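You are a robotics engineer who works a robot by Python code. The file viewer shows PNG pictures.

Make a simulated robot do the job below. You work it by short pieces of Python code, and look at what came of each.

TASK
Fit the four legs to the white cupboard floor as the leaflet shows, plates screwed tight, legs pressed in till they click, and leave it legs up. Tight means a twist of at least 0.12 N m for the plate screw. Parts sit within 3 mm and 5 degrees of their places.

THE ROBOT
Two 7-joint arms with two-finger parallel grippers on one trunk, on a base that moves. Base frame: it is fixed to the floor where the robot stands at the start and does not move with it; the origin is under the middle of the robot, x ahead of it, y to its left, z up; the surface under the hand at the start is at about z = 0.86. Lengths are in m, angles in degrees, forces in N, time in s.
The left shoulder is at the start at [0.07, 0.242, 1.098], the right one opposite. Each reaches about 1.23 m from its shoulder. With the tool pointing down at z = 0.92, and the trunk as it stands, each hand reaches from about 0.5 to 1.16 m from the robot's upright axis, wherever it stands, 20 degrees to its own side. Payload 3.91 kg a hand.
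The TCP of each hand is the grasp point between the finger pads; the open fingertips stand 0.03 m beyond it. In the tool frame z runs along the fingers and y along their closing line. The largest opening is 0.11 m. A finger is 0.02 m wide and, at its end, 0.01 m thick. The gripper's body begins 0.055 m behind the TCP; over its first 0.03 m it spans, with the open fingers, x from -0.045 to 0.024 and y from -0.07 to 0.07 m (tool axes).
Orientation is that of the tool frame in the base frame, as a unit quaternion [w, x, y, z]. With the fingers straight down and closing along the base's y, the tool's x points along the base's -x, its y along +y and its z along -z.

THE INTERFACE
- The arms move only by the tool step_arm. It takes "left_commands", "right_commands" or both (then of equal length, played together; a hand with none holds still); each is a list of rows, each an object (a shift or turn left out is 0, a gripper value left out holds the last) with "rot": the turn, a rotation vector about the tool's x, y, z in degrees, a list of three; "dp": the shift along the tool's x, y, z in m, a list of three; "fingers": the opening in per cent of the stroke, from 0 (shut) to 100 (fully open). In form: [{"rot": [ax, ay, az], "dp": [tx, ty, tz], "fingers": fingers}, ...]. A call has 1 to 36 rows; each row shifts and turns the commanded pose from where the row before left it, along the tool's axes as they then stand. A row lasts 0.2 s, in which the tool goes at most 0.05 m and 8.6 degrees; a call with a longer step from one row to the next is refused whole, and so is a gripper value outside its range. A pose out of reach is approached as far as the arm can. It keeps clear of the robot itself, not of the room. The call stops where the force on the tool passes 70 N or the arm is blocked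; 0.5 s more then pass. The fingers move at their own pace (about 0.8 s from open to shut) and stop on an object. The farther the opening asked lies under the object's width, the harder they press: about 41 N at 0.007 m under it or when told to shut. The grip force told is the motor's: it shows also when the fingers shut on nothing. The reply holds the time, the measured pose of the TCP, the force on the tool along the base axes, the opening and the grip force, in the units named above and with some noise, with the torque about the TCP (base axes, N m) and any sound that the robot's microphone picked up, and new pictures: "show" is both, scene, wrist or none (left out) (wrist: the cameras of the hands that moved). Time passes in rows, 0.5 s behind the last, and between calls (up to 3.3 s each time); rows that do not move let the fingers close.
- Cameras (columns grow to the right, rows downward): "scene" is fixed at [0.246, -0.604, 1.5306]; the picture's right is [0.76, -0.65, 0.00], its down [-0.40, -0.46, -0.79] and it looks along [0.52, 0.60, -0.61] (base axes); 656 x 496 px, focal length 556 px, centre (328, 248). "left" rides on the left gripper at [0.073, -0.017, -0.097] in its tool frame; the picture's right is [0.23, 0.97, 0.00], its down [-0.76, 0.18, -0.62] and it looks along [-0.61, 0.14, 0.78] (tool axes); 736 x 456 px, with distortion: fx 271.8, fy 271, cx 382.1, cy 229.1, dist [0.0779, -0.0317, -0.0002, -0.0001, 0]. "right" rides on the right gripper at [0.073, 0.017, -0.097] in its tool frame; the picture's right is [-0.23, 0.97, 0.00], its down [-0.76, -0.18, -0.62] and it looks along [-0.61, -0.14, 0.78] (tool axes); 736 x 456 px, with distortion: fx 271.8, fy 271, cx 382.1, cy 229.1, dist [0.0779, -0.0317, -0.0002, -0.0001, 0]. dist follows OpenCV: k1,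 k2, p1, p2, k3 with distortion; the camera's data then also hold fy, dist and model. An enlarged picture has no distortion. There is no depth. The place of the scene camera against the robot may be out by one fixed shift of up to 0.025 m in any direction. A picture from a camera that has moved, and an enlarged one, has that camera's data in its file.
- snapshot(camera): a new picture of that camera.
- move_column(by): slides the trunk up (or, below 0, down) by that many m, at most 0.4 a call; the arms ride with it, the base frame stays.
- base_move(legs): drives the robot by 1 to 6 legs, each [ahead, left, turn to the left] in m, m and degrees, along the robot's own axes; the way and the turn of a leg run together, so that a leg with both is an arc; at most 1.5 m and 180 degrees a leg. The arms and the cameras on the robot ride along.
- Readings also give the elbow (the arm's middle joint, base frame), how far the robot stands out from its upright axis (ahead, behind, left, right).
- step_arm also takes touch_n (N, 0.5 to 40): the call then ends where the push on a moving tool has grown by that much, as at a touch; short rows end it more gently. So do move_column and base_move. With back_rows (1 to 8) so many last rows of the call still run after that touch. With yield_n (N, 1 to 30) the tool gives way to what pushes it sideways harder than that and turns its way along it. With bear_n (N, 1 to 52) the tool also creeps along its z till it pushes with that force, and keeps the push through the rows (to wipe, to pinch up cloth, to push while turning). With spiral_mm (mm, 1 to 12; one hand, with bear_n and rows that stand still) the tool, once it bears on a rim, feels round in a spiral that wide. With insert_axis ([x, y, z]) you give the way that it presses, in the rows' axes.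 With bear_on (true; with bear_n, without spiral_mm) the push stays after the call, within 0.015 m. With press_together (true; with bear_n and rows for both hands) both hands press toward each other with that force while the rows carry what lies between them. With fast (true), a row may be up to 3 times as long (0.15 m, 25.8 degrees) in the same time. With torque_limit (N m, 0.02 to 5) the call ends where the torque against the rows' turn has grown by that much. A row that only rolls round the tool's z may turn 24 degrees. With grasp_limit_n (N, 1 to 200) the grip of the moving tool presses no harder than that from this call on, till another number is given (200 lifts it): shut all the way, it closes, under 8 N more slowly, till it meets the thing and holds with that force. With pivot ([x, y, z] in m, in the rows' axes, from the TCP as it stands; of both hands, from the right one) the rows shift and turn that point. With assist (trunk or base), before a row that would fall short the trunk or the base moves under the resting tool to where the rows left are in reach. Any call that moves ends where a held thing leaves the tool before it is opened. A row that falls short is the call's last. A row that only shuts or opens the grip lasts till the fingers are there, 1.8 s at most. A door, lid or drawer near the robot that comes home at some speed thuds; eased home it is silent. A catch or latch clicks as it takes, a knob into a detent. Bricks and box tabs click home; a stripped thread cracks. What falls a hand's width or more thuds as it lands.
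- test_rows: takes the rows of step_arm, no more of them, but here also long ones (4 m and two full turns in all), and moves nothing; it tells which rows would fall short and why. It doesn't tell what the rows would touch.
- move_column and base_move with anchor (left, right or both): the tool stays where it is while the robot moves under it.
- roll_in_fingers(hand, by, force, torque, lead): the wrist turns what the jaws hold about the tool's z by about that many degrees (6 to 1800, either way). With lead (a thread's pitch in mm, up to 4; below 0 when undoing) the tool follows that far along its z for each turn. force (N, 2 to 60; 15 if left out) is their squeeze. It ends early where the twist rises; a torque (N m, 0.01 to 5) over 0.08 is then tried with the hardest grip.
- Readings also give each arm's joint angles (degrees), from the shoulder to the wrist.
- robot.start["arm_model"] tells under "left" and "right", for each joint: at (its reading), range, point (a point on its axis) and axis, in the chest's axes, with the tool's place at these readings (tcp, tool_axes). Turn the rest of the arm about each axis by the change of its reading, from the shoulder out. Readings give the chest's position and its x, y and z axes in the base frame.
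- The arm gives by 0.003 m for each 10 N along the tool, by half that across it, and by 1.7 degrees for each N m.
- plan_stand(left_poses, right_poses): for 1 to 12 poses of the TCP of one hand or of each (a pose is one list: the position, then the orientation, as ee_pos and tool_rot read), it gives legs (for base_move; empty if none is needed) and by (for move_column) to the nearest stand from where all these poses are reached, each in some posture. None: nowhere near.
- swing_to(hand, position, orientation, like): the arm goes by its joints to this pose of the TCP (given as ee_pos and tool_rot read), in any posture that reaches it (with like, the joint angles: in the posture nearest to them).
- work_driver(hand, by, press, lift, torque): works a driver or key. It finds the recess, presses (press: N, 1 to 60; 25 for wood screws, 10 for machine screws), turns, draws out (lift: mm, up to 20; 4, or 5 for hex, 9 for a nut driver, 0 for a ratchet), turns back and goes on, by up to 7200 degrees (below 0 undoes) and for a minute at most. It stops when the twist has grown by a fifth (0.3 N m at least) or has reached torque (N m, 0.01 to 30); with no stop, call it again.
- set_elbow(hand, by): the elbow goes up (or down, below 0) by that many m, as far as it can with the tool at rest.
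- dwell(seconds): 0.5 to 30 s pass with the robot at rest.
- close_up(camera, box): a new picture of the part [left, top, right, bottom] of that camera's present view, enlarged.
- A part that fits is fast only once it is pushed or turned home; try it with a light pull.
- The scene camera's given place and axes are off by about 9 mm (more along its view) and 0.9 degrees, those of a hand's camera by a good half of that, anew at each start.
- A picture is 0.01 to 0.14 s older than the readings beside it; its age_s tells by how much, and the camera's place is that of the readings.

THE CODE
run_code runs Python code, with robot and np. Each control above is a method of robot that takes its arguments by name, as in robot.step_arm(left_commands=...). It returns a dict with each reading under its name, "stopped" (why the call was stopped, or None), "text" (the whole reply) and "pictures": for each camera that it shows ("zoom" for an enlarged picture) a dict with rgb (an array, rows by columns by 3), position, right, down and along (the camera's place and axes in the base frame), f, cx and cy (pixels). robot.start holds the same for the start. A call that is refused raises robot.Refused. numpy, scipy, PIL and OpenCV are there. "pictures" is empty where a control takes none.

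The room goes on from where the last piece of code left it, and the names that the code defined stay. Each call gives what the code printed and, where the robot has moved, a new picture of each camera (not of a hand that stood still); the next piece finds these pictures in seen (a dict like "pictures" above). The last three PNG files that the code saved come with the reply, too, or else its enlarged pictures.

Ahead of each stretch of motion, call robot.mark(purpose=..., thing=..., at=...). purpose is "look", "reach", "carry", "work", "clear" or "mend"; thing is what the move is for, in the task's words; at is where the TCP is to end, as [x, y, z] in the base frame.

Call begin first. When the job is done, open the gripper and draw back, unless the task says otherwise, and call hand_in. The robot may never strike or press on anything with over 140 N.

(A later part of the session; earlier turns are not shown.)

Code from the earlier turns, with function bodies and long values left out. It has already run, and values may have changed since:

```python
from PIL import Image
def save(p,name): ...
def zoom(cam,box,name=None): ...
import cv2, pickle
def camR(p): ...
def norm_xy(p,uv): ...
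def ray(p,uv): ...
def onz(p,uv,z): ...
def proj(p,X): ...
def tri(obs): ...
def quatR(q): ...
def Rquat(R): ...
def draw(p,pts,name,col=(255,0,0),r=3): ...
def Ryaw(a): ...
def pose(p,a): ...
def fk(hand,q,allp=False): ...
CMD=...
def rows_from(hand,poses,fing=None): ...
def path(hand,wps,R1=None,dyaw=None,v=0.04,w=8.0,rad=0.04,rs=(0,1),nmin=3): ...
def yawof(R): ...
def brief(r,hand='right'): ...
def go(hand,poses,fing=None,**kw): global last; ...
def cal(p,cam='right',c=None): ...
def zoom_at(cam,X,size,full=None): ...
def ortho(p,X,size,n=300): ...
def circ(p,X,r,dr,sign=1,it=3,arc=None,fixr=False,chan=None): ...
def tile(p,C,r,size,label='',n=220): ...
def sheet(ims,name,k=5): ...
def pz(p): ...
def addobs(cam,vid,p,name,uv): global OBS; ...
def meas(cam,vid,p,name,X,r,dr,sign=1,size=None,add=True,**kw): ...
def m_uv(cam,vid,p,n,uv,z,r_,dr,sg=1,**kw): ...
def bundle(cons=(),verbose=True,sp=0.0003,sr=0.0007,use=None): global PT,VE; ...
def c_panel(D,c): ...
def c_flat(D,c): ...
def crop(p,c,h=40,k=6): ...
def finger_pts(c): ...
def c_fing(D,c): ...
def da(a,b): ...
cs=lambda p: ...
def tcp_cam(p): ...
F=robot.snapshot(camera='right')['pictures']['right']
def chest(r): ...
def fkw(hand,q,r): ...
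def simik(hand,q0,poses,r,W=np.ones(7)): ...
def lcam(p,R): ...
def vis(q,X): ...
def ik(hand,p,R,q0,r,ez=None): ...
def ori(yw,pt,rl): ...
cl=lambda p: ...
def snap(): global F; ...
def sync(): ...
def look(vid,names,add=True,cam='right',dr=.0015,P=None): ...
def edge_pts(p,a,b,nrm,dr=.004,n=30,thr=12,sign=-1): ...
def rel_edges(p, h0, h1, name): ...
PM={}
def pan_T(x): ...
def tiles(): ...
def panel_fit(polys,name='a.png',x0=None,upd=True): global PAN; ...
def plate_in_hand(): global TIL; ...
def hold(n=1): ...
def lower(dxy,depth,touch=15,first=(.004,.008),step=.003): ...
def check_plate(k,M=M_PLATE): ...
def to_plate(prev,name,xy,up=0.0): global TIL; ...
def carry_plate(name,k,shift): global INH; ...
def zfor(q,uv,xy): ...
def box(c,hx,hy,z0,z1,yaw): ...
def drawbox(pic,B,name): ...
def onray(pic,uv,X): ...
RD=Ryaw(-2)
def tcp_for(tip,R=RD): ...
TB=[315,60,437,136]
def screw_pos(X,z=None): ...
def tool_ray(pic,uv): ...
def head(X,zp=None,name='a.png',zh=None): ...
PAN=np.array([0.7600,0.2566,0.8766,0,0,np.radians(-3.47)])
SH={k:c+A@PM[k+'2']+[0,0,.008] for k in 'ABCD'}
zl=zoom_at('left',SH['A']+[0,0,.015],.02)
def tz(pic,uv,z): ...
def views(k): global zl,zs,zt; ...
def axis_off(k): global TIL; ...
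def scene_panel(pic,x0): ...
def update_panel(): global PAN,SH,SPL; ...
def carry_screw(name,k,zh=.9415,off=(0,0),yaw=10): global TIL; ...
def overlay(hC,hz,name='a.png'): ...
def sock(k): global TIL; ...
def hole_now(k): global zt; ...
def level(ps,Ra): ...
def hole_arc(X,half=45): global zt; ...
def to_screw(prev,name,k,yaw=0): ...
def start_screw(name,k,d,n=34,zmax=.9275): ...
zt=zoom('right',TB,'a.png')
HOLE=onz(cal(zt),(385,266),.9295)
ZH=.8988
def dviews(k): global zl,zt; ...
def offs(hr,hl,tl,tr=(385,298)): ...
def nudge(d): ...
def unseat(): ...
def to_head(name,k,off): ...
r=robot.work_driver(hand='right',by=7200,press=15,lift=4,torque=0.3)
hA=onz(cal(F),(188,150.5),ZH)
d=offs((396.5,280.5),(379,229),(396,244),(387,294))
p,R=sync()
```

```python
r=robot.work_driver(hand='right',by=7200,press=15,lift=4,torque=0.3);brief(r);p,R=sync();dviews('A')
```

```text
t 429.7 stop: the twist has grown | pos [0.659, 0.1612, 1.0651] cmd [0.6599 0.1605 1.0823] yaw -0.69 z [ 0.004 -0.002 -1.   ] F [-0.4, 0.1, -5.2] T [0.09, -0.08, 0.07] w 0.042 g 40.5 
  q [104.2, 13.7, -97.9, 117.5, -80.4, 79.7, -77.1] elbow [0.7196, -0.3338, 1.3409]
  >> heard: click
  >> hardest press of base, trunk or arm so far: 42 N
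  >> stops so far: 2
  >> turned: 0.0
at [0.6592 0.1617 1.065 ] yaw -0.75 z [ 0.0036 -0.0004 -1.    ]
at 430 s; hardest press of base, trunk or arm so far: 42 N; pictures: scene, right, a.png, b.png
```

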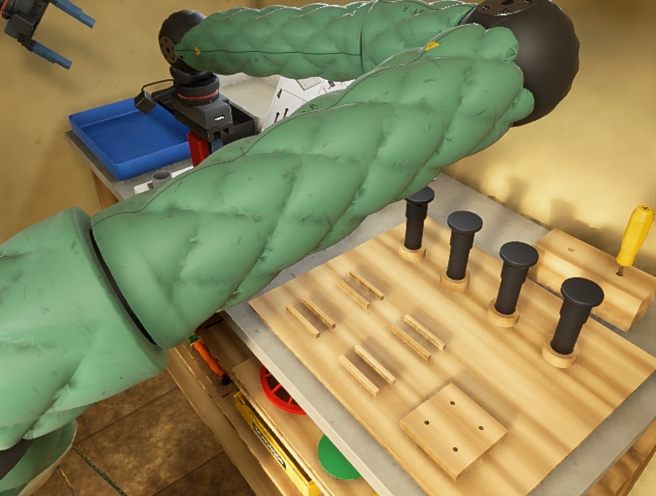

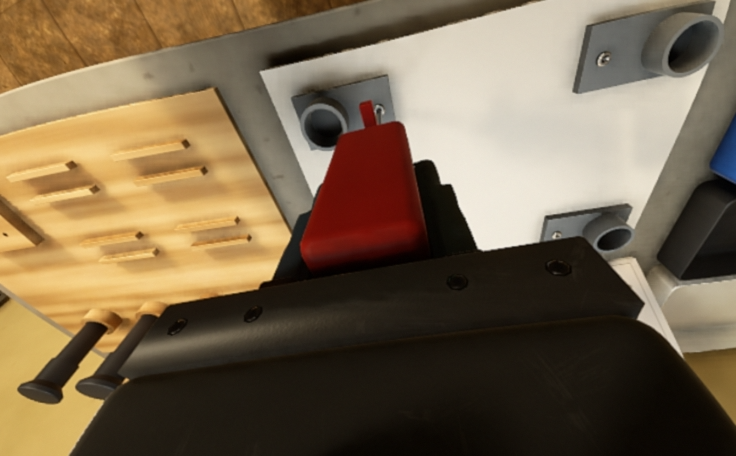

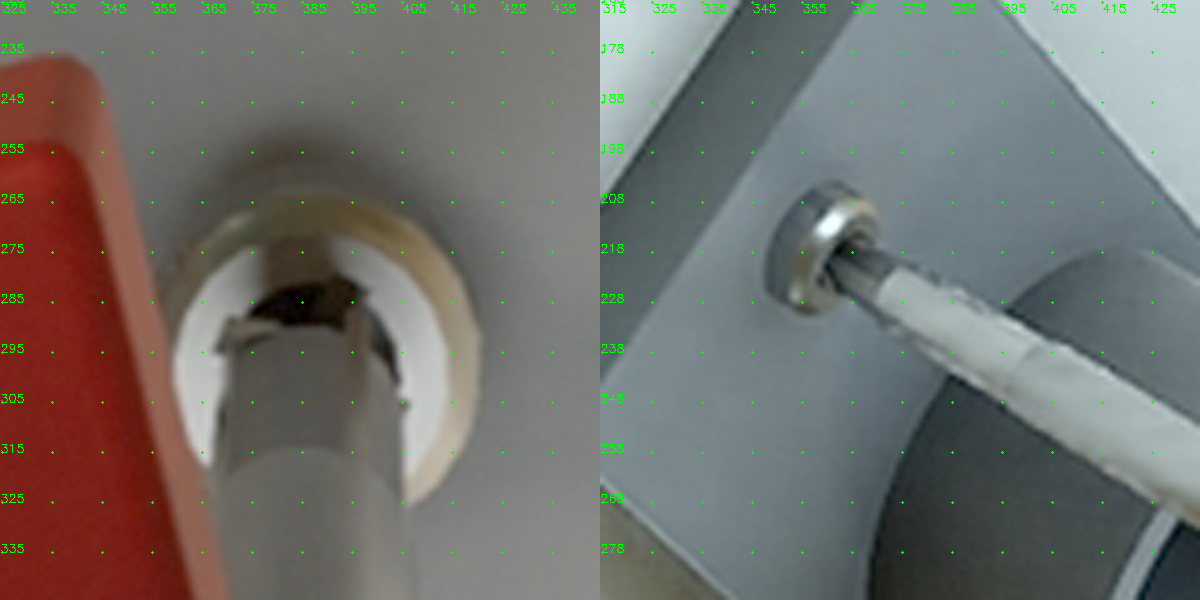

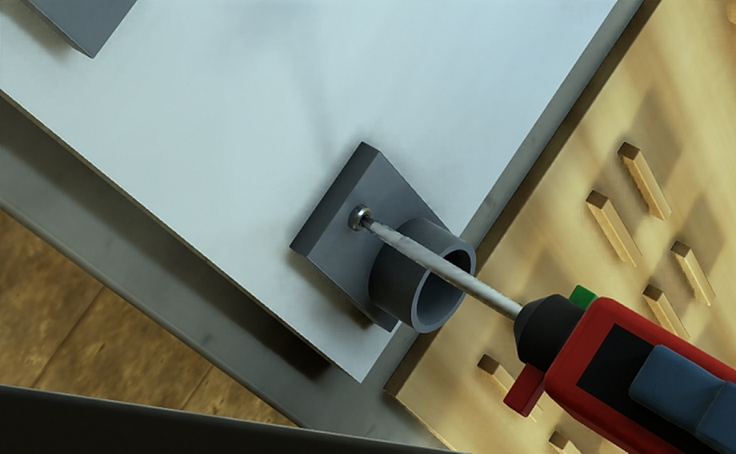

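```python
zb=zt
robot.mark(purpose='work',thing='near right plate screw, check of its tightness',at=list(map(float,p)))
r=robot.step_arm(right_commands=[{}]*2+[{'rot':[0,0,1.0]}]*12,bear_n=5,torque_limit=0.15);brief(r);p,R=sync()
zt=zoom('right',TB);sheet([crop(zb,(385,295),h=50,k=6),crop(zt,(385,295),h=50,k=6)],'a.png')
```

```text
t 431.0 stop: stopped in row 5 (right hand): the torque grew by the amount asked; the commanded pose is now the measured one | pos [0.6588, 0.1623, 1.0648] cmd [0.6592 0.1617 1.065 ] yaw -0.57 z [ 0.004 -0.008 -1.   ] F [-0.6, -1.6, -1.9] T [-0.08, 0.09, 0.16] w 0.042 g 40.6 
  q [104.2, 13.3, -97.9, 117.3, -80.3, 80.1, -77.0] elbow [0.7182, -0.3299, 1.3398]
  >> right joints allow a turn about the tool's z of: [290.0, -90.0]
  >> hardest press of base, trunk or arm so far: 42 N
  >> stops so far: 2
  >> stopped in row 5 (right hand): the torque grew by the amount asked; the commanded pose is now the measured one
at [0.6582 0.1626 1.0656] yaw -0.72 z [ 0.0077 -0.0084 -0.9999]
at 431 s; hardest press of base, trunk or arm so far: 42 N; pictures: scene, a.png
```

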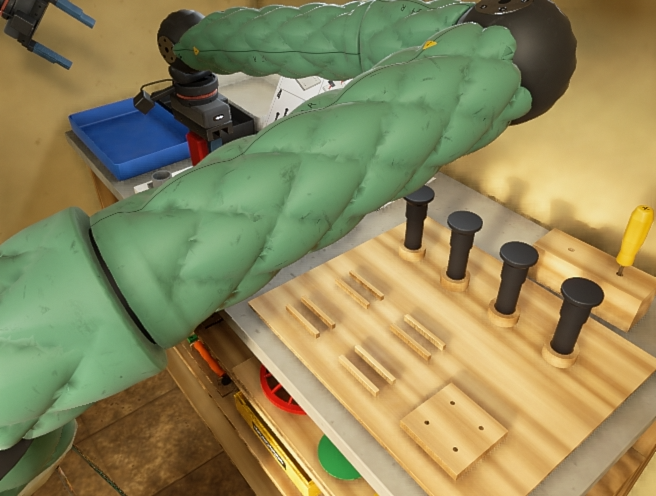

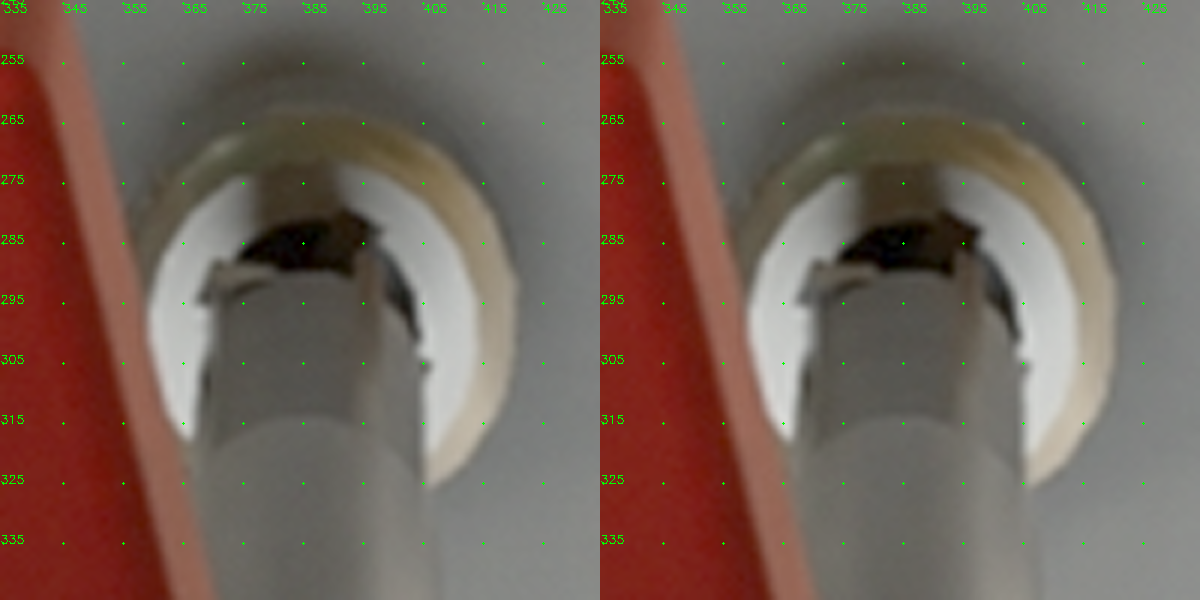

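```python
TIP=tz(zt,(387,294),.180)
t=tcp_for(HOLE+[0,0,.008]);print(t)
robot.mark(purpose='carry',thing='electric driver, back into its block',at=[float(t[0]),float(t[1]),1.043])
up=unseat();CMD['right']=list(up[-1]);ps=up+path('right',[np.r_[p[:2],1.117],[0.80,-0.2435,1.117],[0.97,-0.2535,1.117],t],R1=RD,v=.035,rad=.03,rs=(.1,.6));CMD['right']=[p,R]
print(np.array([a for a,b in ps[3:9]]))
go('right',ps);p,R=sync();zt=zoom('right',TB,'a.png');update_panel()
```

```text
[ 1.0598 -0.3144  1.1175]
[[0.6582 0.1626 1.0746]
 [0.6582 0.1626 1.0863]
 [0.66   0.1576 1.1083]
 [0.6707 0.1269 1.117 ]
 [0.6822 0.0939 1.117 ]
 [0.6937 0.061  1.117 ]]
t 436.8 stop: None | pos [1.0565, -0.3188, 1.1165] cmd [ 1.0598 -0.3144  1.1175] yaw -2.29 z [ 0.004   0.0019 -1.    ] F [0.5, 0.4, -2.6] T [-0.01, 0.0, 0.02] w 0.042 g 41.1 
  q [101.9, 42.0, -98.9, 77.4, -81.4, 90.5, -142.9] elbow [0.6171, -0.5753, 1.2956]
  >> right joints allow a turn about the tool's z of: [320.0, -20.0]
  >> hardest press of base, trunk or arm so far: 42 N
  >> stops so far: 2
at [ 1.0573 -0.319   1.1171] yaw -2.29 z [ 0.0035  0.0018 -1.    ]
panel moved mm [ 2.9456 -3.2835] deg 0.800651885042667 0.00016889978234996272
{'A': array([0.6584, 0.1601, 0.8851]), 'B': array([0.8582, 0.1507, 0.8851]), 'C': array([0.6677, 0.3559, 0.8851]), 'D': array([0.8674, 0.3465, 0.8851])}
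at 437 s; hardest press of base, trunk or arm so far: 42 N; pictures: scene, right, a.png
```

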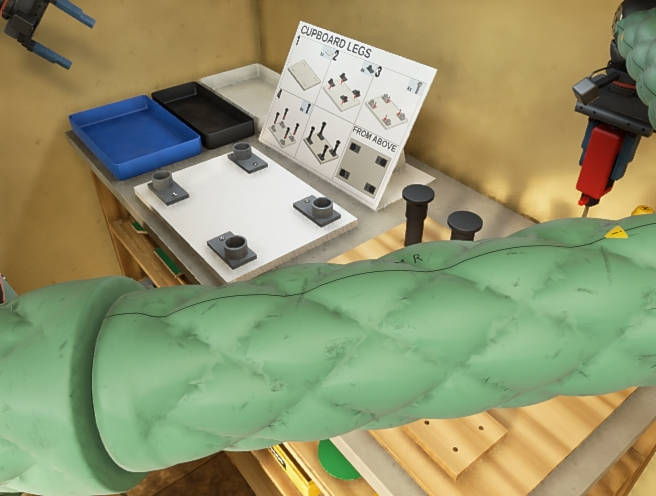

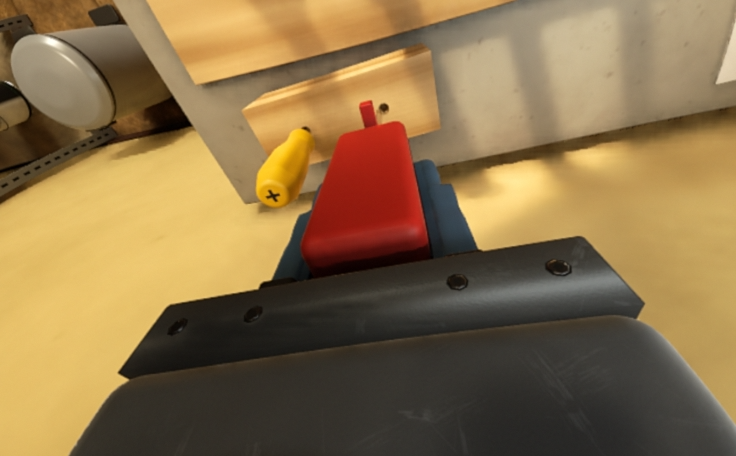

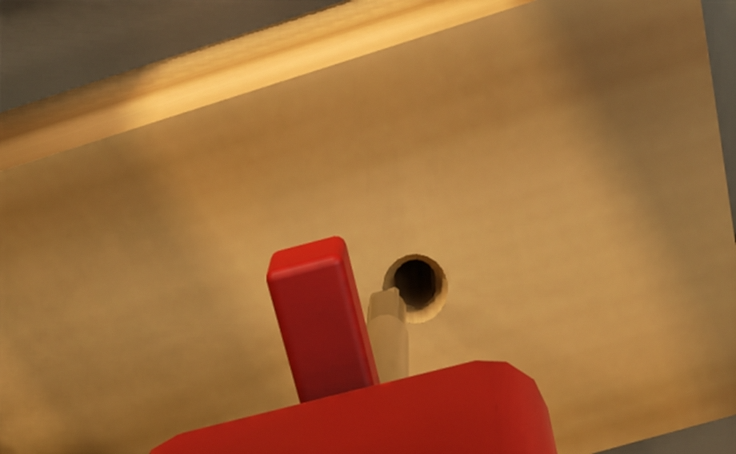

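```python
hw=onz(cal(zt),(415.5,288),.9295);d=hw-(p+R@TIP);print(hw,d)
go('right',[(p+[d[0]*.6,d[1]*.6,-.001],R),(p+[d[0]*.9,d[1]*.9,-.003],R)]);p,R=sync();zt=zoom('right',TB,'a.png')
save(zoom('scene',[130,130,370,300]),'b.png')
```

```text
[ 1.0594 -0.3144  0.9295] [ 0.0023  0.0043 -0.0076]
t 437.6 stop: None | pos [1.0567, -0.3145, 1.1147] cmd [ 1.0594 -0.3152  1.1141] yaw -2.29 z [ 0.006  -0.0001 -1.    ] F [-0.1, 0.7, -3.2] T [0.04, -0.01, -0.01] w 0.042 g 40.9 
  q [102.4, 41.6, -100.1, 77.4, -80.8, 89.7, -142.7] elbow [0.6162, -0.5735, 1.3004]
  >> right joints allow a turn about the tool's z of: [320.0, -20.0]
  >> hardest press of base, trunk or arm so far: 42 N
  >> stops so far: 2
at [ 1.0578 -0.3144  1.1142] yaw -2.30 z [ 0.0041  0.0004 -1.    ]
at 438 s; hardest press of base, trunk or arm so far: 42 N; pictures: scene, right, a.png, b.png
```

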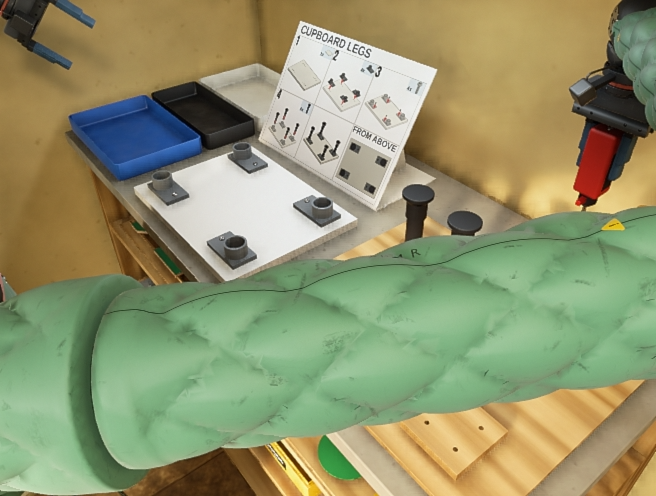

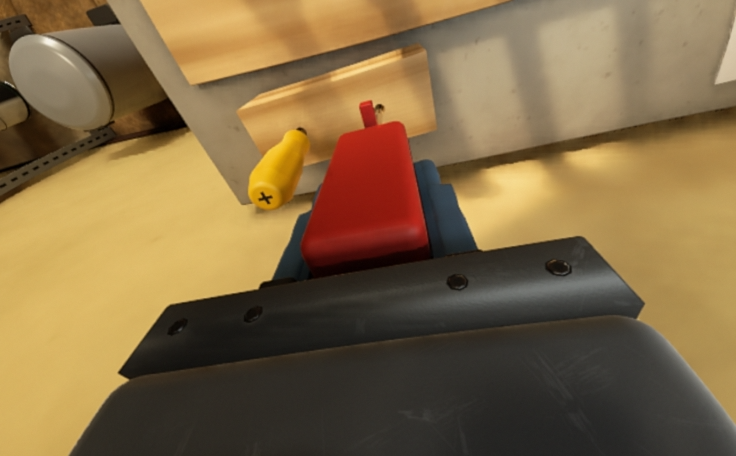

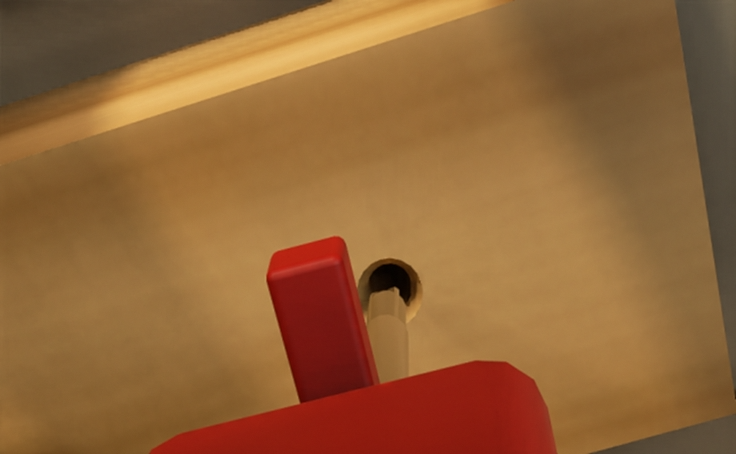

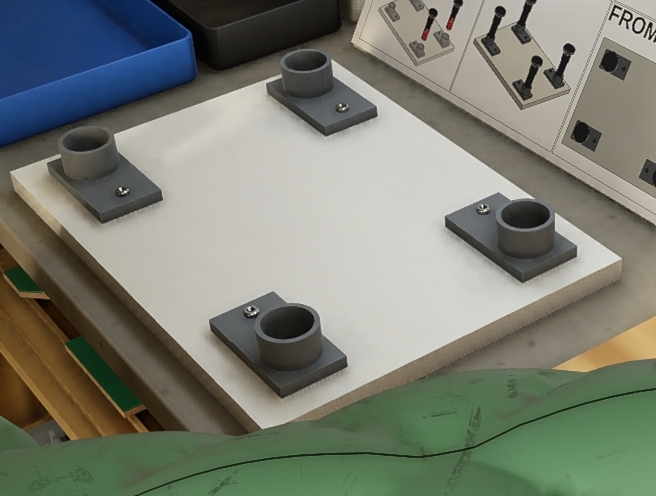

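```python
hw=onz(cal(zt),(390,292),.9295);d=hw-(p+R@TIP);print(hw,d)
ds=[.002]+list(np.linspace(.006,p[2]-1.0425-.002,15))+[p[2]-1.0425]
r=go('right',[(p+[d[0]*.8,d[1]*.8,-x],R) for x in ds],touch_n=10);p,R=sync()
```

```text
[ 1.0587 -0.314   0.9295] [ 0.001   0.0002 -0.0047]
t 439.5 stop: stopped in row 7 (right hand): the force on the tool changed by as much as was asked; the commanded pose now lies on the row's line, as far along as the tool got | pos [1.059, -0.3146, 1.0947] cmd [ 1.0586 -0.3142  1.0425] yaw -2.29 z [ 0.002 -0.    -1.   ] F [-0.2, -1.5, -4.4] T [-0.19, -0.05, 0.02] w 0.042 g 41.2 
  q [101.2, 41.6, -100.0, 77.4, -81.5, 88.9, -142.6] elbow [0.6206, -0.5753, 1.2943]
  >> right joints allow a turn about the tool's z of: [320.0, -30.0]
  >> hardest press of base, trunk or arm so far: 42 N
  >> stops so far: 2
  >> stopped in row 7 (right hand): the force on the tool changed by as much as was asked; the commanded pose now lies on the row's line, as far along as the tool got
at [ 1.0607 -0.3133  1.0984] yaw -2.41 z [ 0.0009  0.0007 -1.    ]
at 440 s; hardest press of base, trunk or arm so far: 42 N; pictures: scene, right
```

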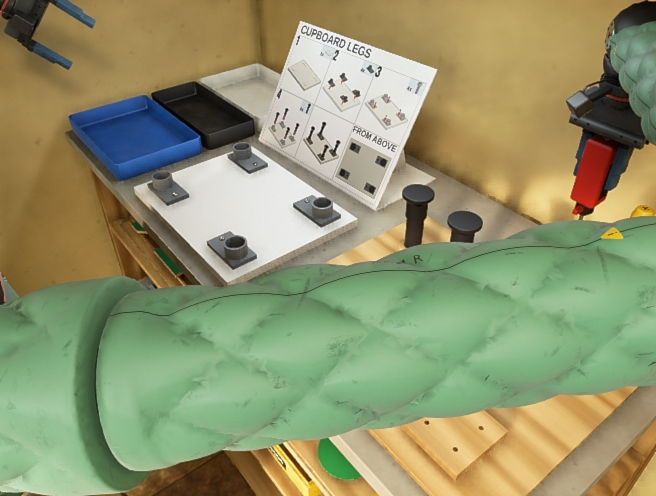

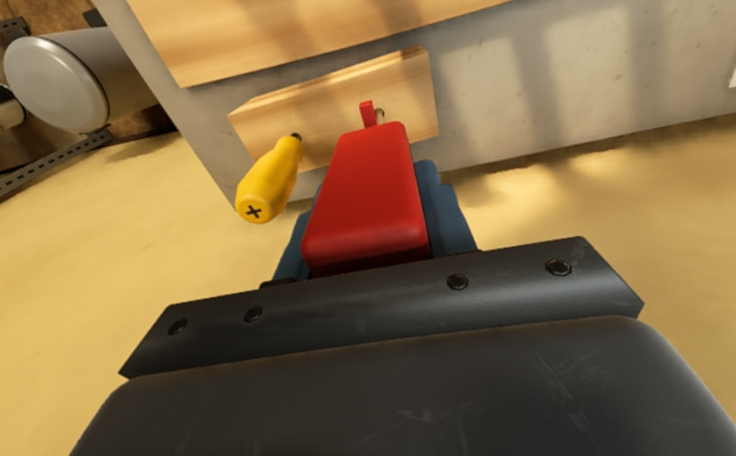

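```python
ds=[.002]+list(np.linspace(.005,p[2]-1.0425-.002,12))+[p[2]-1.0425]
r=go('right',[(p+[-.0003,-.0005,-x],R) for x in ds],touch_n=10);p,R=sync();zt=zoom('right',TB,'a.png')
```

```text
t 442.8 stop: None | pos [1.0596, -0.3142, 1.0423] cmd [ 1.0604 -0.3138  1.0425] yaw -2.29 z [ 0.0061  0.0039 -1.    ] F [1.5, -0.6, -0.8] T [-0.02, -0.31, 0.0] w 0.042 g 41.3 
  q [97.8, 41.9, -100.4, 77.9, -83.4, 85.5, -142.3] elbow [0.6222, -0.5782, 1.2663]
  >> right joints allow a turn about the tool's z of: [320.0, -30.0]
  >> hardest press of base, trunk or arm so far: 42 N
  >> stops so far: 2
at [ 1.0603 -0.3132  1.0429] yaw -2.27 z [ 0.0048  0.0038 -1.    ]
at 443 s; hardest press of base, trunk or arm so far: 42 N; pictures: scene, right, a.png
```

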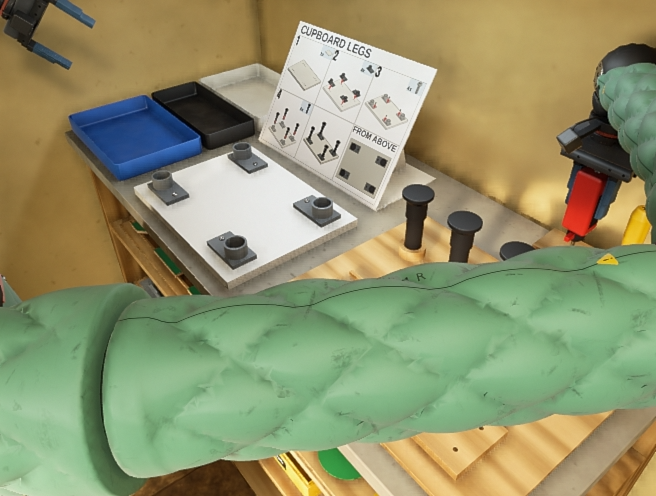

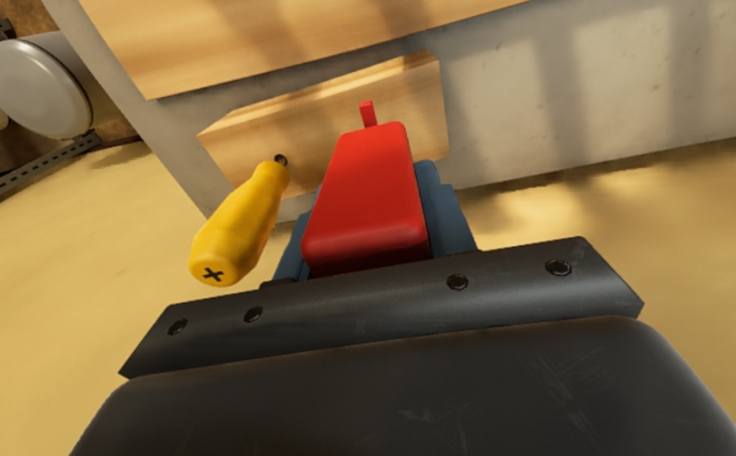

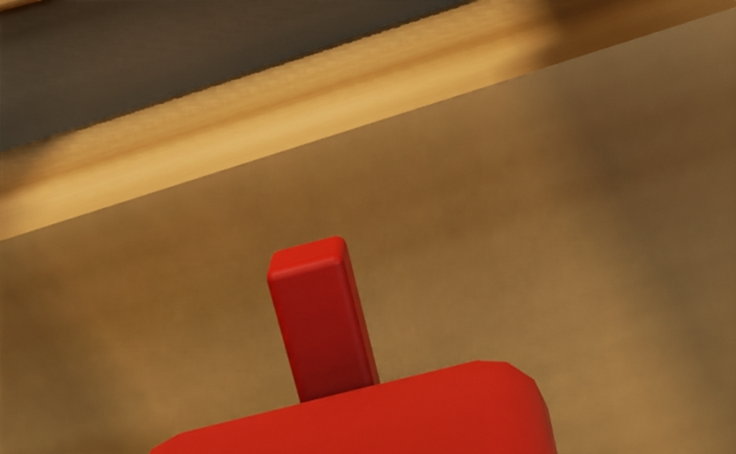

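```python
LG=[np.array(x) for x in[(.9125,-.0925),(.9062,-.1972),(.9005,-.302),(.894,-.407)]]
robot.mark(purpose='clear',thing='electric driver',at=[0.99,-0.31,1.055])
go('right',hold(1),70)
g=np.r_[LG[2],1.003]
robot.mark(purpose='reach',thing='first leg',at=list(map(float,g)))
go('right',path('right',[[0.99,-0.310,1.052],g+[.004,0,.045],g],R1=Ryaw(-3.5),v=.03,rad=.03));p,R=sync()
def disc(X):
    z=zoom('right',[280,130,480,280]);pc=cal(z)
    C,r_,e=circ(pc,X,.028,.005,1,arc=list(range(-100,101,4)),it=4,fixr=True);im=(255*(z['rgb']/255.)**.6).astype(np.uint8)
    for u,v in proj(pc,[C+[.028*np.cos(a),.028*np.sin(a),0] for a in np.linspace(0,6.28,37)]): cv2.circle(im,(int(u+.5),int(v+.5)),1,(0,255,0),-1)
    Image.fromarray(im).save('a.png');p,R=CMD['right'];d=(C-p)@R;print('disc',C,e,'tool',d);return d
d=disc(np.r_[LG[2],1.001])
```

```text
t 443.5 stop: None | pos [1.0589, -0.3138, 1.0391] cmd [ 1.0603 -0.3132  1.0429] yaw -2.29 z [ 0.004   0.0019 -1.    ] F [0.4, 0.4, 0.6] T [0.02, 0.01, 0.02] w 0.0767 g 0.1 
  q [97.7, 41.9, -100.4, 77.9, -83.4, 85.5, -142.3] elbow [0.6237, -0.5777, 1.2662]
  >> left_mean force: [0.08, 0.16, 0.04]
  >> right_mean force: [0.39, -0.34, 0.69]
  >> right joints allow a turn about the tool's z of: [320.0, -30.0]
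  >> hardest press of base, trunk or arm so far: 42 N
  >> stops so far: 2
t 445.7 stop: None | pos [0.8994, -0.2991, 1.002] cmd [ 0.9005 -0.302   1.003 ] yaw -3.90 z [-0.0022 -0.0059 -1.    ] F [0.0, 0.7, 0.2] T [0.0, -0.04, 0.01] w 0.0767 g 0.1 
  q [98.3, 53.6, -102.9, 104.1, -86.9, 82.9, -126.4] elbow [0.5485, -0.6558, 1.2569]
  >> right joints allow a turn about the tool's z of: [300.0, -40.0]
  >> hardest press of base, trunk or arm so far: 42 N
  >> stops so far: 2
at [ 0.9003 -0.3     1.0029] yaw -3.75 z [-0.0049 -0.0049 -1.    ]
disc [ 0.9003 -0.3021  1.001 ] 6.0199786029200425e-05 tool [-0.0002 -0.002   0.0019]
at 446 s; hardest press of base, trunk or arm so far: 42 N; pictures: scene, right, a.png
```

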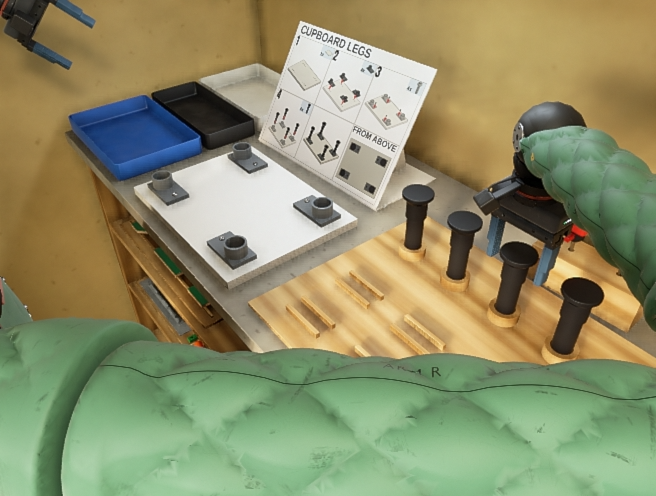

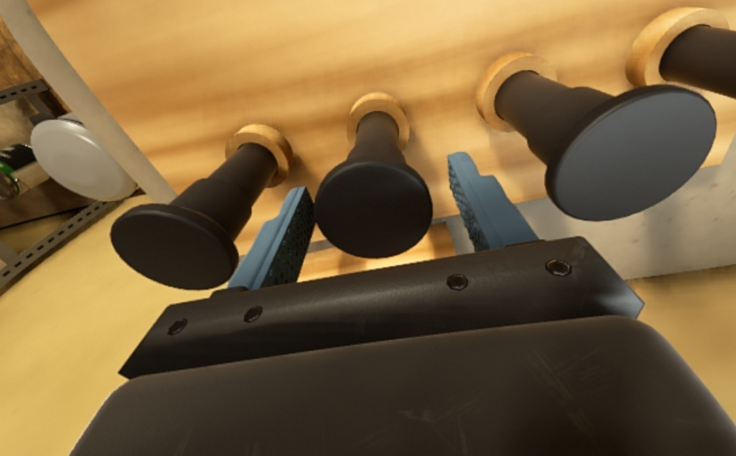

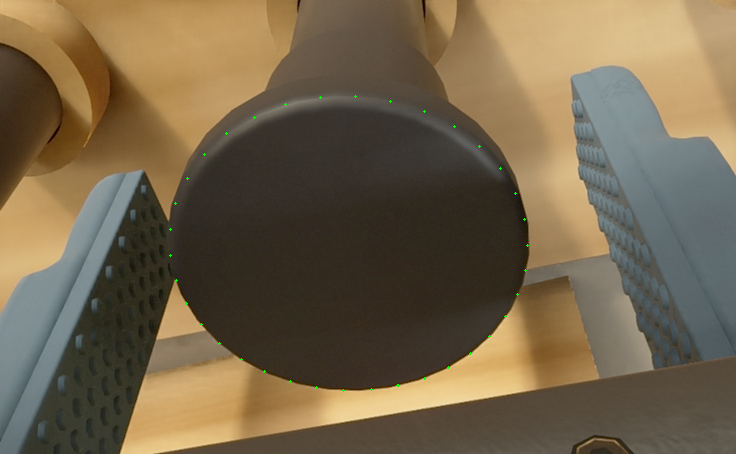

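```python
LB=[315,65,437,141];LL=.137
def sockxy(k): c,A=pan_T(PAN);return (c+A@PM[k+'0'])[:2]
def carry_leg(name,k,d,via,off=(0,0)):
    global zl
    p,R=CMD['right'];t=p+R@np.array([d[0]*.7,(d[1]+.0004)*.8,0])
    go('right',[(t,R)]*2,[62,0]);p,R=sync();disc(np.r_[p[:2],1.001])
    t=np.r_[sockxy(k)+off,p[2]+.056];zc=p[2]+.068
    robot.mark(purpose='carry',thing=name,at=[float(t[0]),float(t[1]),1.022])
    up=[(p+[0,0,x],R) for x in(.004,.012,.026)]
    CMD['right']=list(up[-1]);ps=up+path('right',[np.r_[p[:2],zc]]+[np.r_[v,zc] for v in via]+[np.r_[t[:2],zc+.004],t],R1=Ryaw(-3.5),v=.036,rad=.04);CMD['right']=[p,R]
    t_=robot.test_rows(right_commands=rows_from('right',ps))['text'];print(t_,len(ps));assert t_.startswith('every row')
    go('right',ps);return p[2]-.866
def leg_check(k,L):
    global zt
    p,R=sync();zt=zoom('right',LB);pc=cal(zt);arc=list(range(95,236,4))
    X=np.r_[sockxy(k),.9096];best=None
    S,r_,e=circ(pc,X,.018,.004,1,arc=arc,it=4,fixr=True)
    B,r_,e2=circ(pc,p+R@[0,-.0004,L-.002],.0172,.003,0,arc=arc,it=4,fixr=True)
    im=(255*(zt['rgb']/255.)**.5).astype(np.uint8)
    for C,rr,col in((S,.018,(0,255,0)),(S,.0215,(0,255,0)),(B,.0172,(255,0,0))):
        for u,v in proj(pc,[C+[rr*np.cos(a),rr*np.sin(a),0] for a in np.linspace(0,6.28,25)]): cv2.circle(im,(int(u+.5),int(v+.5)),1,col,-1)
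    Image.fromarray(im).save('a.png');print('socket',S,e,(S-p)@R,'leg',B,e2,(B-p)@R,'delta',(S-B)*1e3)
    save(zoom_at('left',X+[0,0,.01],.03),'b.png');return S-B
L=carry_leg('first leg','D',d,[(.80,-.285),(.80,.05)],off=(.001,.001));dl=leg_check('D',L)
```

```text
t 446.6 stop: None | pos [0.9011, -0.303, 1.0034] cmd [ 0.9003 -0.3013  1.0029] yaw -3.90 z [-0.0021 -0.0039 -1.    ] F [-0.3, 0.2, 0.0] T [0.0, 0.04, 0.01] w 0.0544 g 41.0 
  q [98.3, 53.8, -102.8, 104.0, -86.8, 82.9, -126.6] elbow [0.5443, -0.6557, 1.2558]
  >> right joints allow a turn about the tool's z of: [300.0, -40.0]
  >> hardest press of base, trunk or arm so far: 42 N
  >> stops so far: 2
at [ 0.9017 -0.3022  1.0035] yaw -3.88 z [-0.003  -0.0013 -1.    ]
disc [ 0.9011 -0.3027  1.001 ] 6.381374941501206e-05 tool [ 0.0006 -0.0005  0.0025]
every row is in reach 28
t 452.8 stop: None | pos [0.8665, 0.3947, 1.057] cmd [0.8709 0.3994 1.0595] yaw -3.44 z [ 0.  0. -1.] F [0.1, -0.6, -0.9] T [0.0, 0.02, 0.03] w 0.0544 g 40.9 
  q [98.0, -12.3, -96.5, 65.8, -79.8, 85.3, -99.3] elbow [0.7164, -0.0918, 1.2824]
  >> right joints allow a turn about the tool's z of: [280.0, -70.0]
  >> hardest press of base, trunk or arm so far: 42 N
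  >> stops so far: 2
at [0.8675 0.3955 1.057 ] yaw -3.43 z [ 0.0006  0.0017 -1.    ]
socket [0.8708 0.399  0.9096] 2.8213864655386375e-05 [-0.003   0.0034  0.1474] leg [0.8687 0.3956 0.9215] 0.00017301623641525696 [-0.0011 -0.0001  0.1355] delta [  2.0714   3.4003 -11.896 ]
at 453 s; hardest press of base, trunk or arm so far: 42 N; pictures: scene, right, a.png, b.png
```

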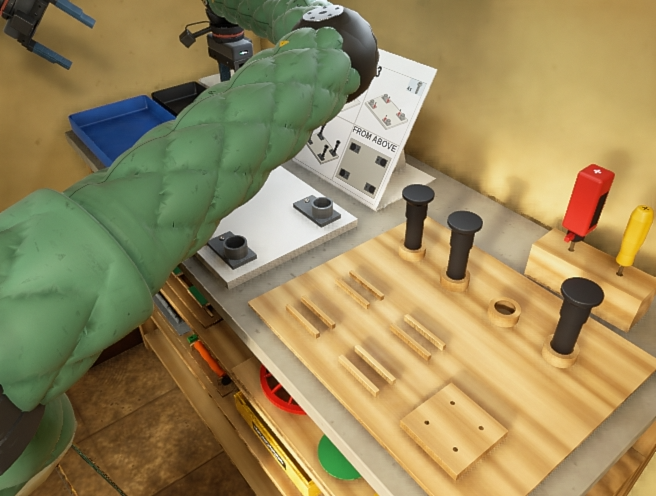

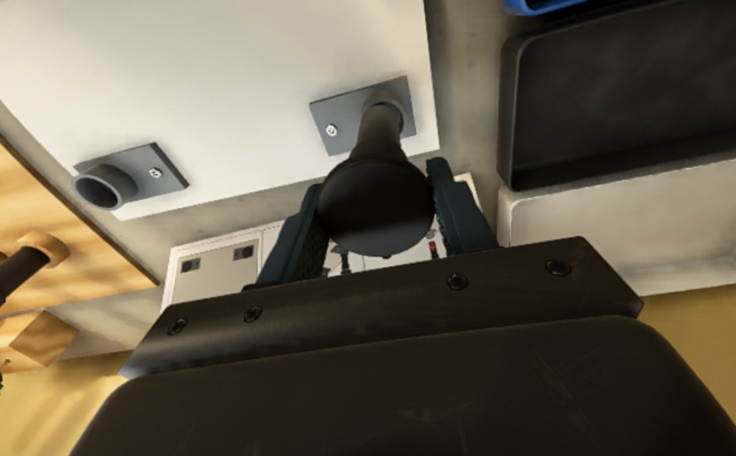

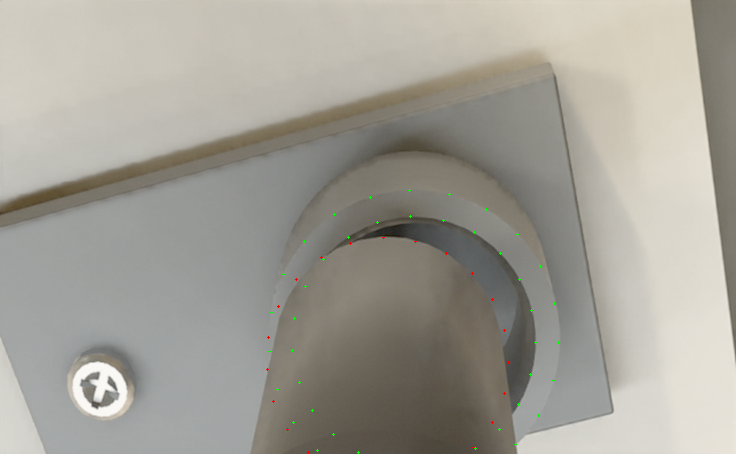

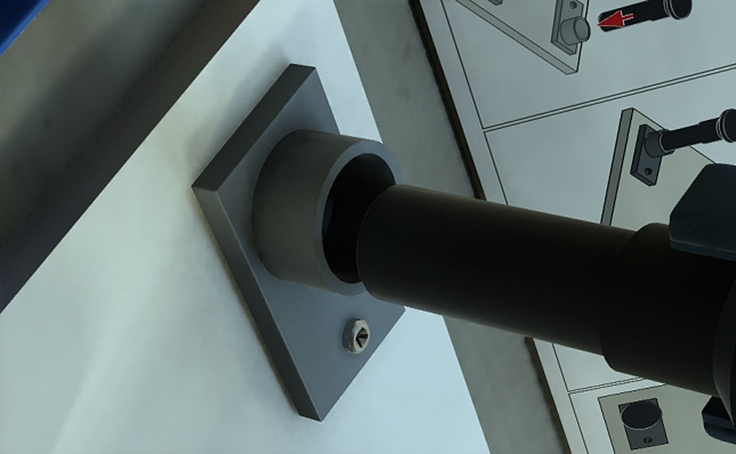

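```python
def leg_nudge(dl,dz):
    p,R=CMD['right'];go('right',[(p+[dl[0]*.6,dl[1]*.6,-dz*.5],R),(p+[dl[0]*.9,dl[1]*.9,-dz],R)])
leg_nudge(dl,.005);dl=leg_check('D',L)
```

```text
t 453.4 stop: None | pos [0.8665, 0.3995, 1.0522] cmd [0.8694 0.3986 1.052 ] yaw -3.44 z [ 0.  0. -1.] F [0.8, -0.2, -0.6] T [-0.01, 0.0, 0.0] w 0.0544 g 40.9 
  q [97.7, -12.8, -96.7, 65.1, -80.0, 85.1, -99.5] elbow [0.7128, -0.0867, 1.2826]
  >> right joints allow a turn about the tool's z of: [280.0, -70.0]
  >> hardest press of base, trunk or arm so far: 42 N
  >> stops so far: 2
at [0.8683 0.3988 1.0524] yaw -3.39 z [-0.0016 -0.0005 -1.    ]
socket [0.8704 0.3981 0.9096] 2.1992254022626043e-05 [-0.0023 -0.0004  0.1428] leg [0.8679 0.3989 0.9169] 4.7747378032423834e-05 [0.0002 0.0002 0.1355] delta [ 2.4773 -0.7763 -7.2856]
at 453 s; hardest press of base, trunk or arm so far: 42 N; pictures: scene, right, a.png, b.png
```

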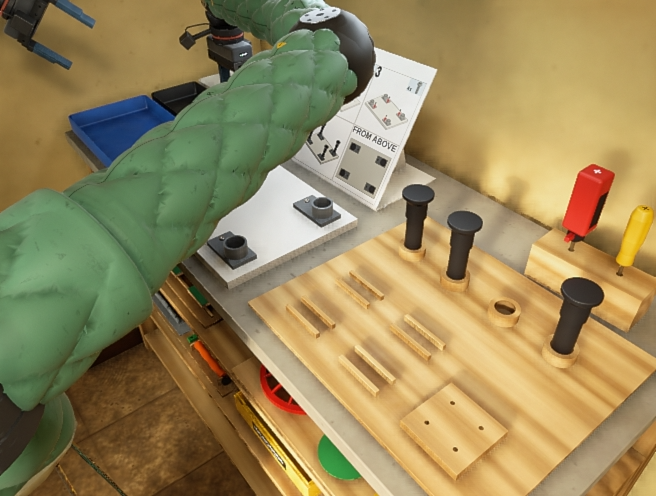

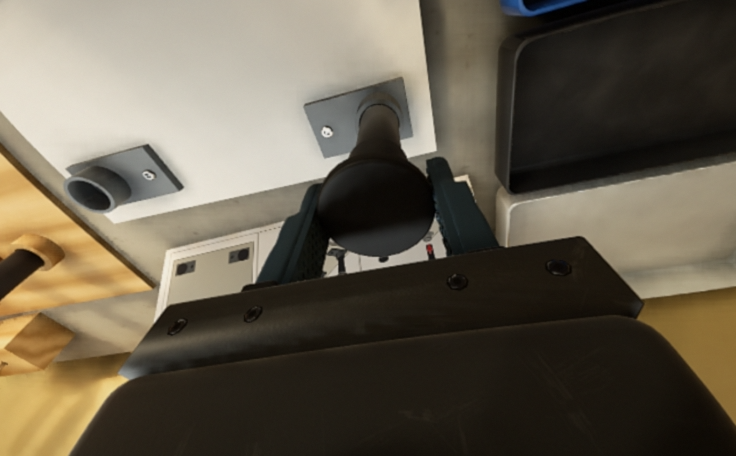

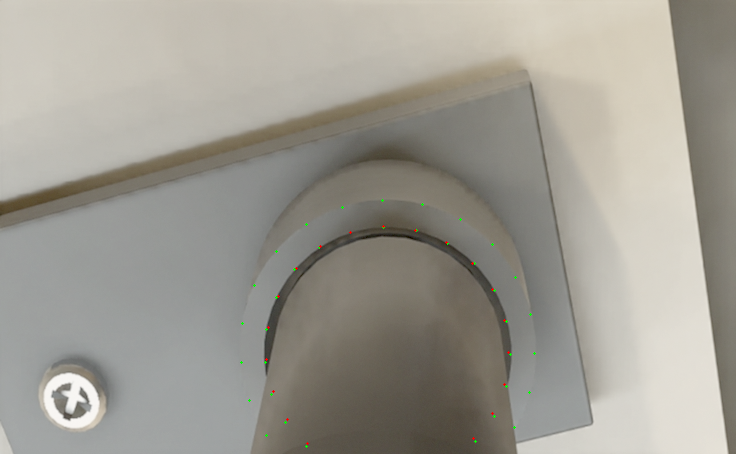

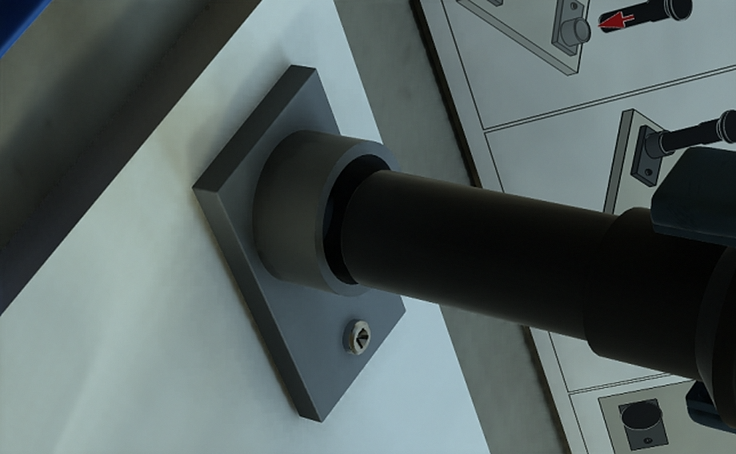

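```python
robot.mark(purpose='work',thing='first leg, pressed in till it clicks',at=[0.8705,0.398,1.022])
r=lower([.0009,-.0002],.036,touch=10,first=(.002,.005),step=.0035);p,R=sync()
save(zoom('right',LB),'a.png');save(zoom_at('left',np.r_[sockxy('D'),.92],.03),'b.png')
```

```text
t 456.1 stop: stopped in row 11 (right hand): the force on the tool changed by as much as was asked; the commanded pose now lies on the row's line, as far along as the tool got | pos [0.8676, 0.4012, 1.0204] cmd [0.8692 0.3986 1.0159] yaw -3.09 z [ 0.0018 -0.006  -1.    ] F [1.5, -1.4, -1.2] T [0.09, 0.01, 0.04] w 0.0544 g 41.2 
  q [96.0, -13.1, -98.0, 64.9, -81.1, 83.9, -99.6] elbow [0.7113, -0.0822, 1.267]
  >> right joints allow a turn about the tool's z of: [280.0, -70.0]
  >> heard: snap
  >> hardest press of base, trunk or arm so far: 42 N
  >> stops so far: 2
  >> stopped in row 11 (right hand): the force on the tool changed by as much as was asked; the commanded pose now lies on the row's line, as far along as the tool got
at [0.8693 0.4007 1.0226] yaw -3.26 z [ 0.0001 -0.0072 -1.    ]
at 456 s; hardest press of base, trunk or arm so far: 42 N; pictures: scene, right, a.png, b.png
```

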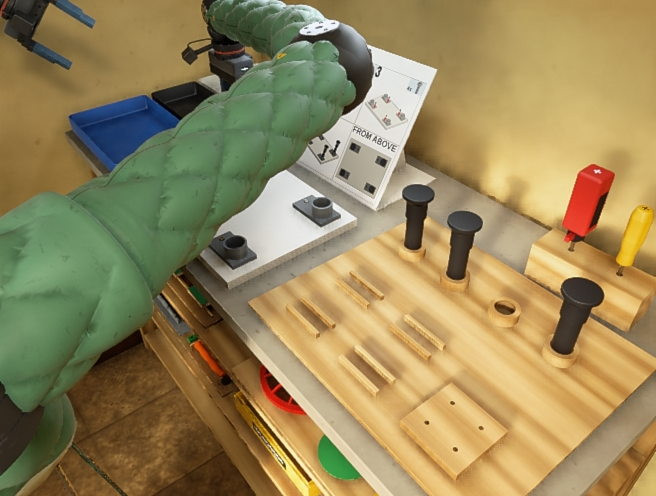

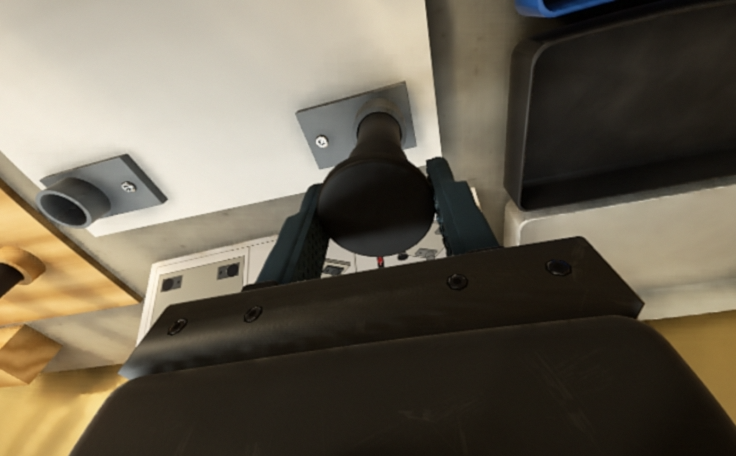

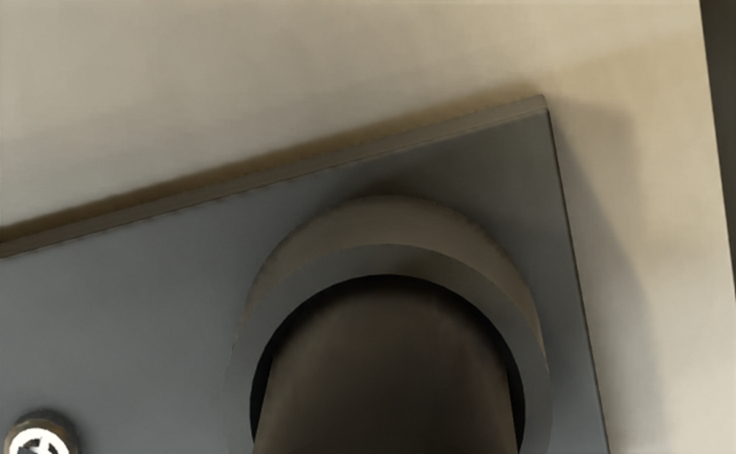

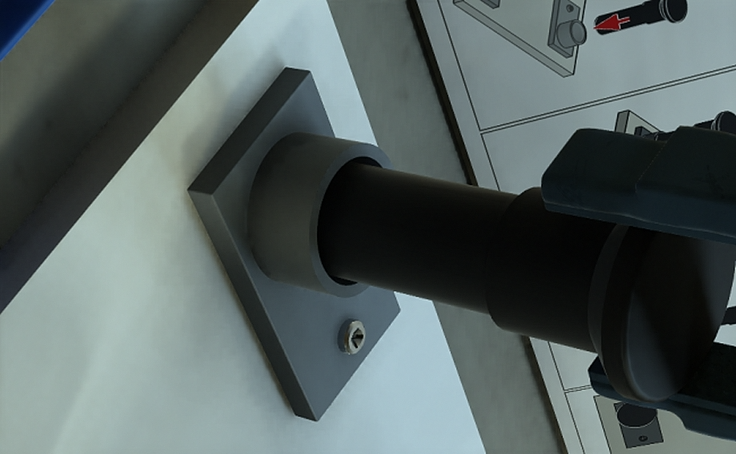

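```python
def pull():
    p0=CMD['right'][0].copy()
    r=robot.step_arm(right_commands=[{'dp':[0,0,-.0012]}]*7,touch_n=5);brief(r);p,R=sync();print('rose mm',(p[2]-p0[2])*1e3);return r
r=pull();save(zoom_at('left',np.r_[sockxy('D'),.92],.03),'b.png')
```

```text
t 457.2 stop: stopped in row 3 (right hand): the force on the tool changed by as much as was asked; the commanded pose now lies on the row's line, as far along as the tool got | pos [0.8677, 0.4016, 1.0205] cmd [0.8693 0.4007 1.0226] yaw -2.98 z [-0.008  -0.0018 -1.    ] F [1.6, 1.2, -1.5] T [0.01, 0.02, 0.1] w 0.0544 g 40.5 
  q [95.8, -13.0, -97.8, 64.7, -80.9, 83.9, -100.0] elbow [0.7136, -0.0848, 1.2619]
  >> right joints allow a turn about the tool's z of: [280.0, -70.0]
  >> hardest press of base, trunk or arm so far: 42 N
  >> stops so far: 2
  >> stopped in row 3 (right hand): the force on the tool changed by as much as was asked; the commanded pose now lies on the row's line, as far along as the tool got
at [0.8691 0.4009 1.0224] yaw -3.05 z [-0.0069 -0.0011 -1.    ]
rose mm -0.13952780211634597
at 457 s; hardest press of base, trunk or arm so far: 42 N; pictures: scene, b.png
```

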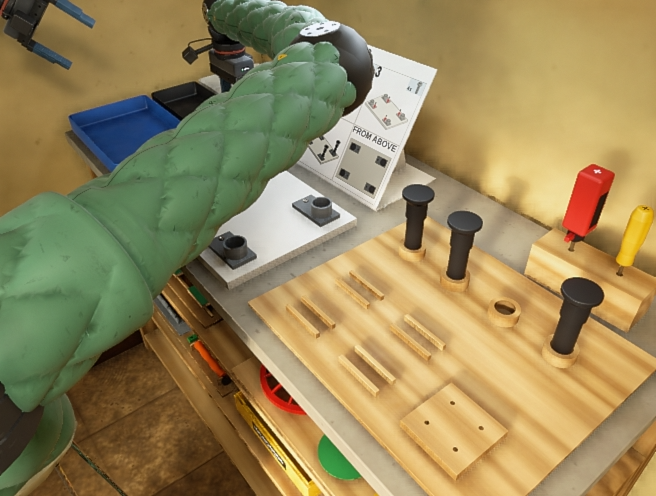

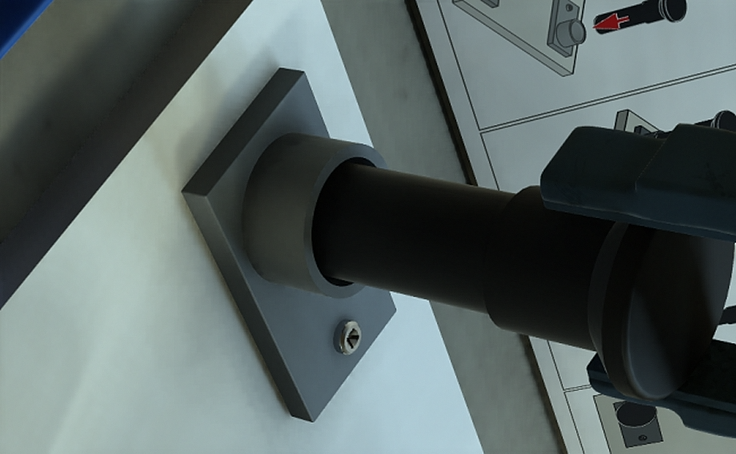

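```python
def to_leg(prev,name,i):
    p,R=CMD['right'];g=np.r_[LG[i],1.003]
    robot.mark(purpose='clear',thing=prev,at=[float(p[0]),float(p[1]),1.075])
    go('right',hold(1),70)
    robot.mark(purpose='reach',thing=name,at=list(map(float,g)))
    go('right',path('right',[np.r_[p[:2],1.085],np.r_[g[:2],1.07],g],R1=Ryaw(-3.5),v=.036,rad=.025));p,R=sync()
    return disc(np.r_[LG[i],1.001])
print(np.array([a for a,b in path('right',[np.r_[p[:2],1.085],np.r_[LG[3],1.07],np.r_[LG[3],1.003]],R1=Ryaw(-3.5),v=.036,rad=.025)])[[0,1,2,3,-5,-4,-3,-2,-1]])
```

```text
[[ 0.8692  0.4009  1.0342]
 [ 0.8692  0.4008  1.0578]
 [ 0.8699  0.3829  1.084 ]
 [ 0.8709  0.3477  1.084 ]
 [ 0.8925 -0.3588  1.0709]
 [ 0.8936 -0.3938  1.0684]
 [ 0.894  -0.407   1.0383]
 [ 0.894  -0.407   1.0148]
 [ 0.894  -0.407   1.003 ]]
at 457 s; hardest press of base, trunk or arm so far: 42 N; pictures: none, as the robot has not moved
```

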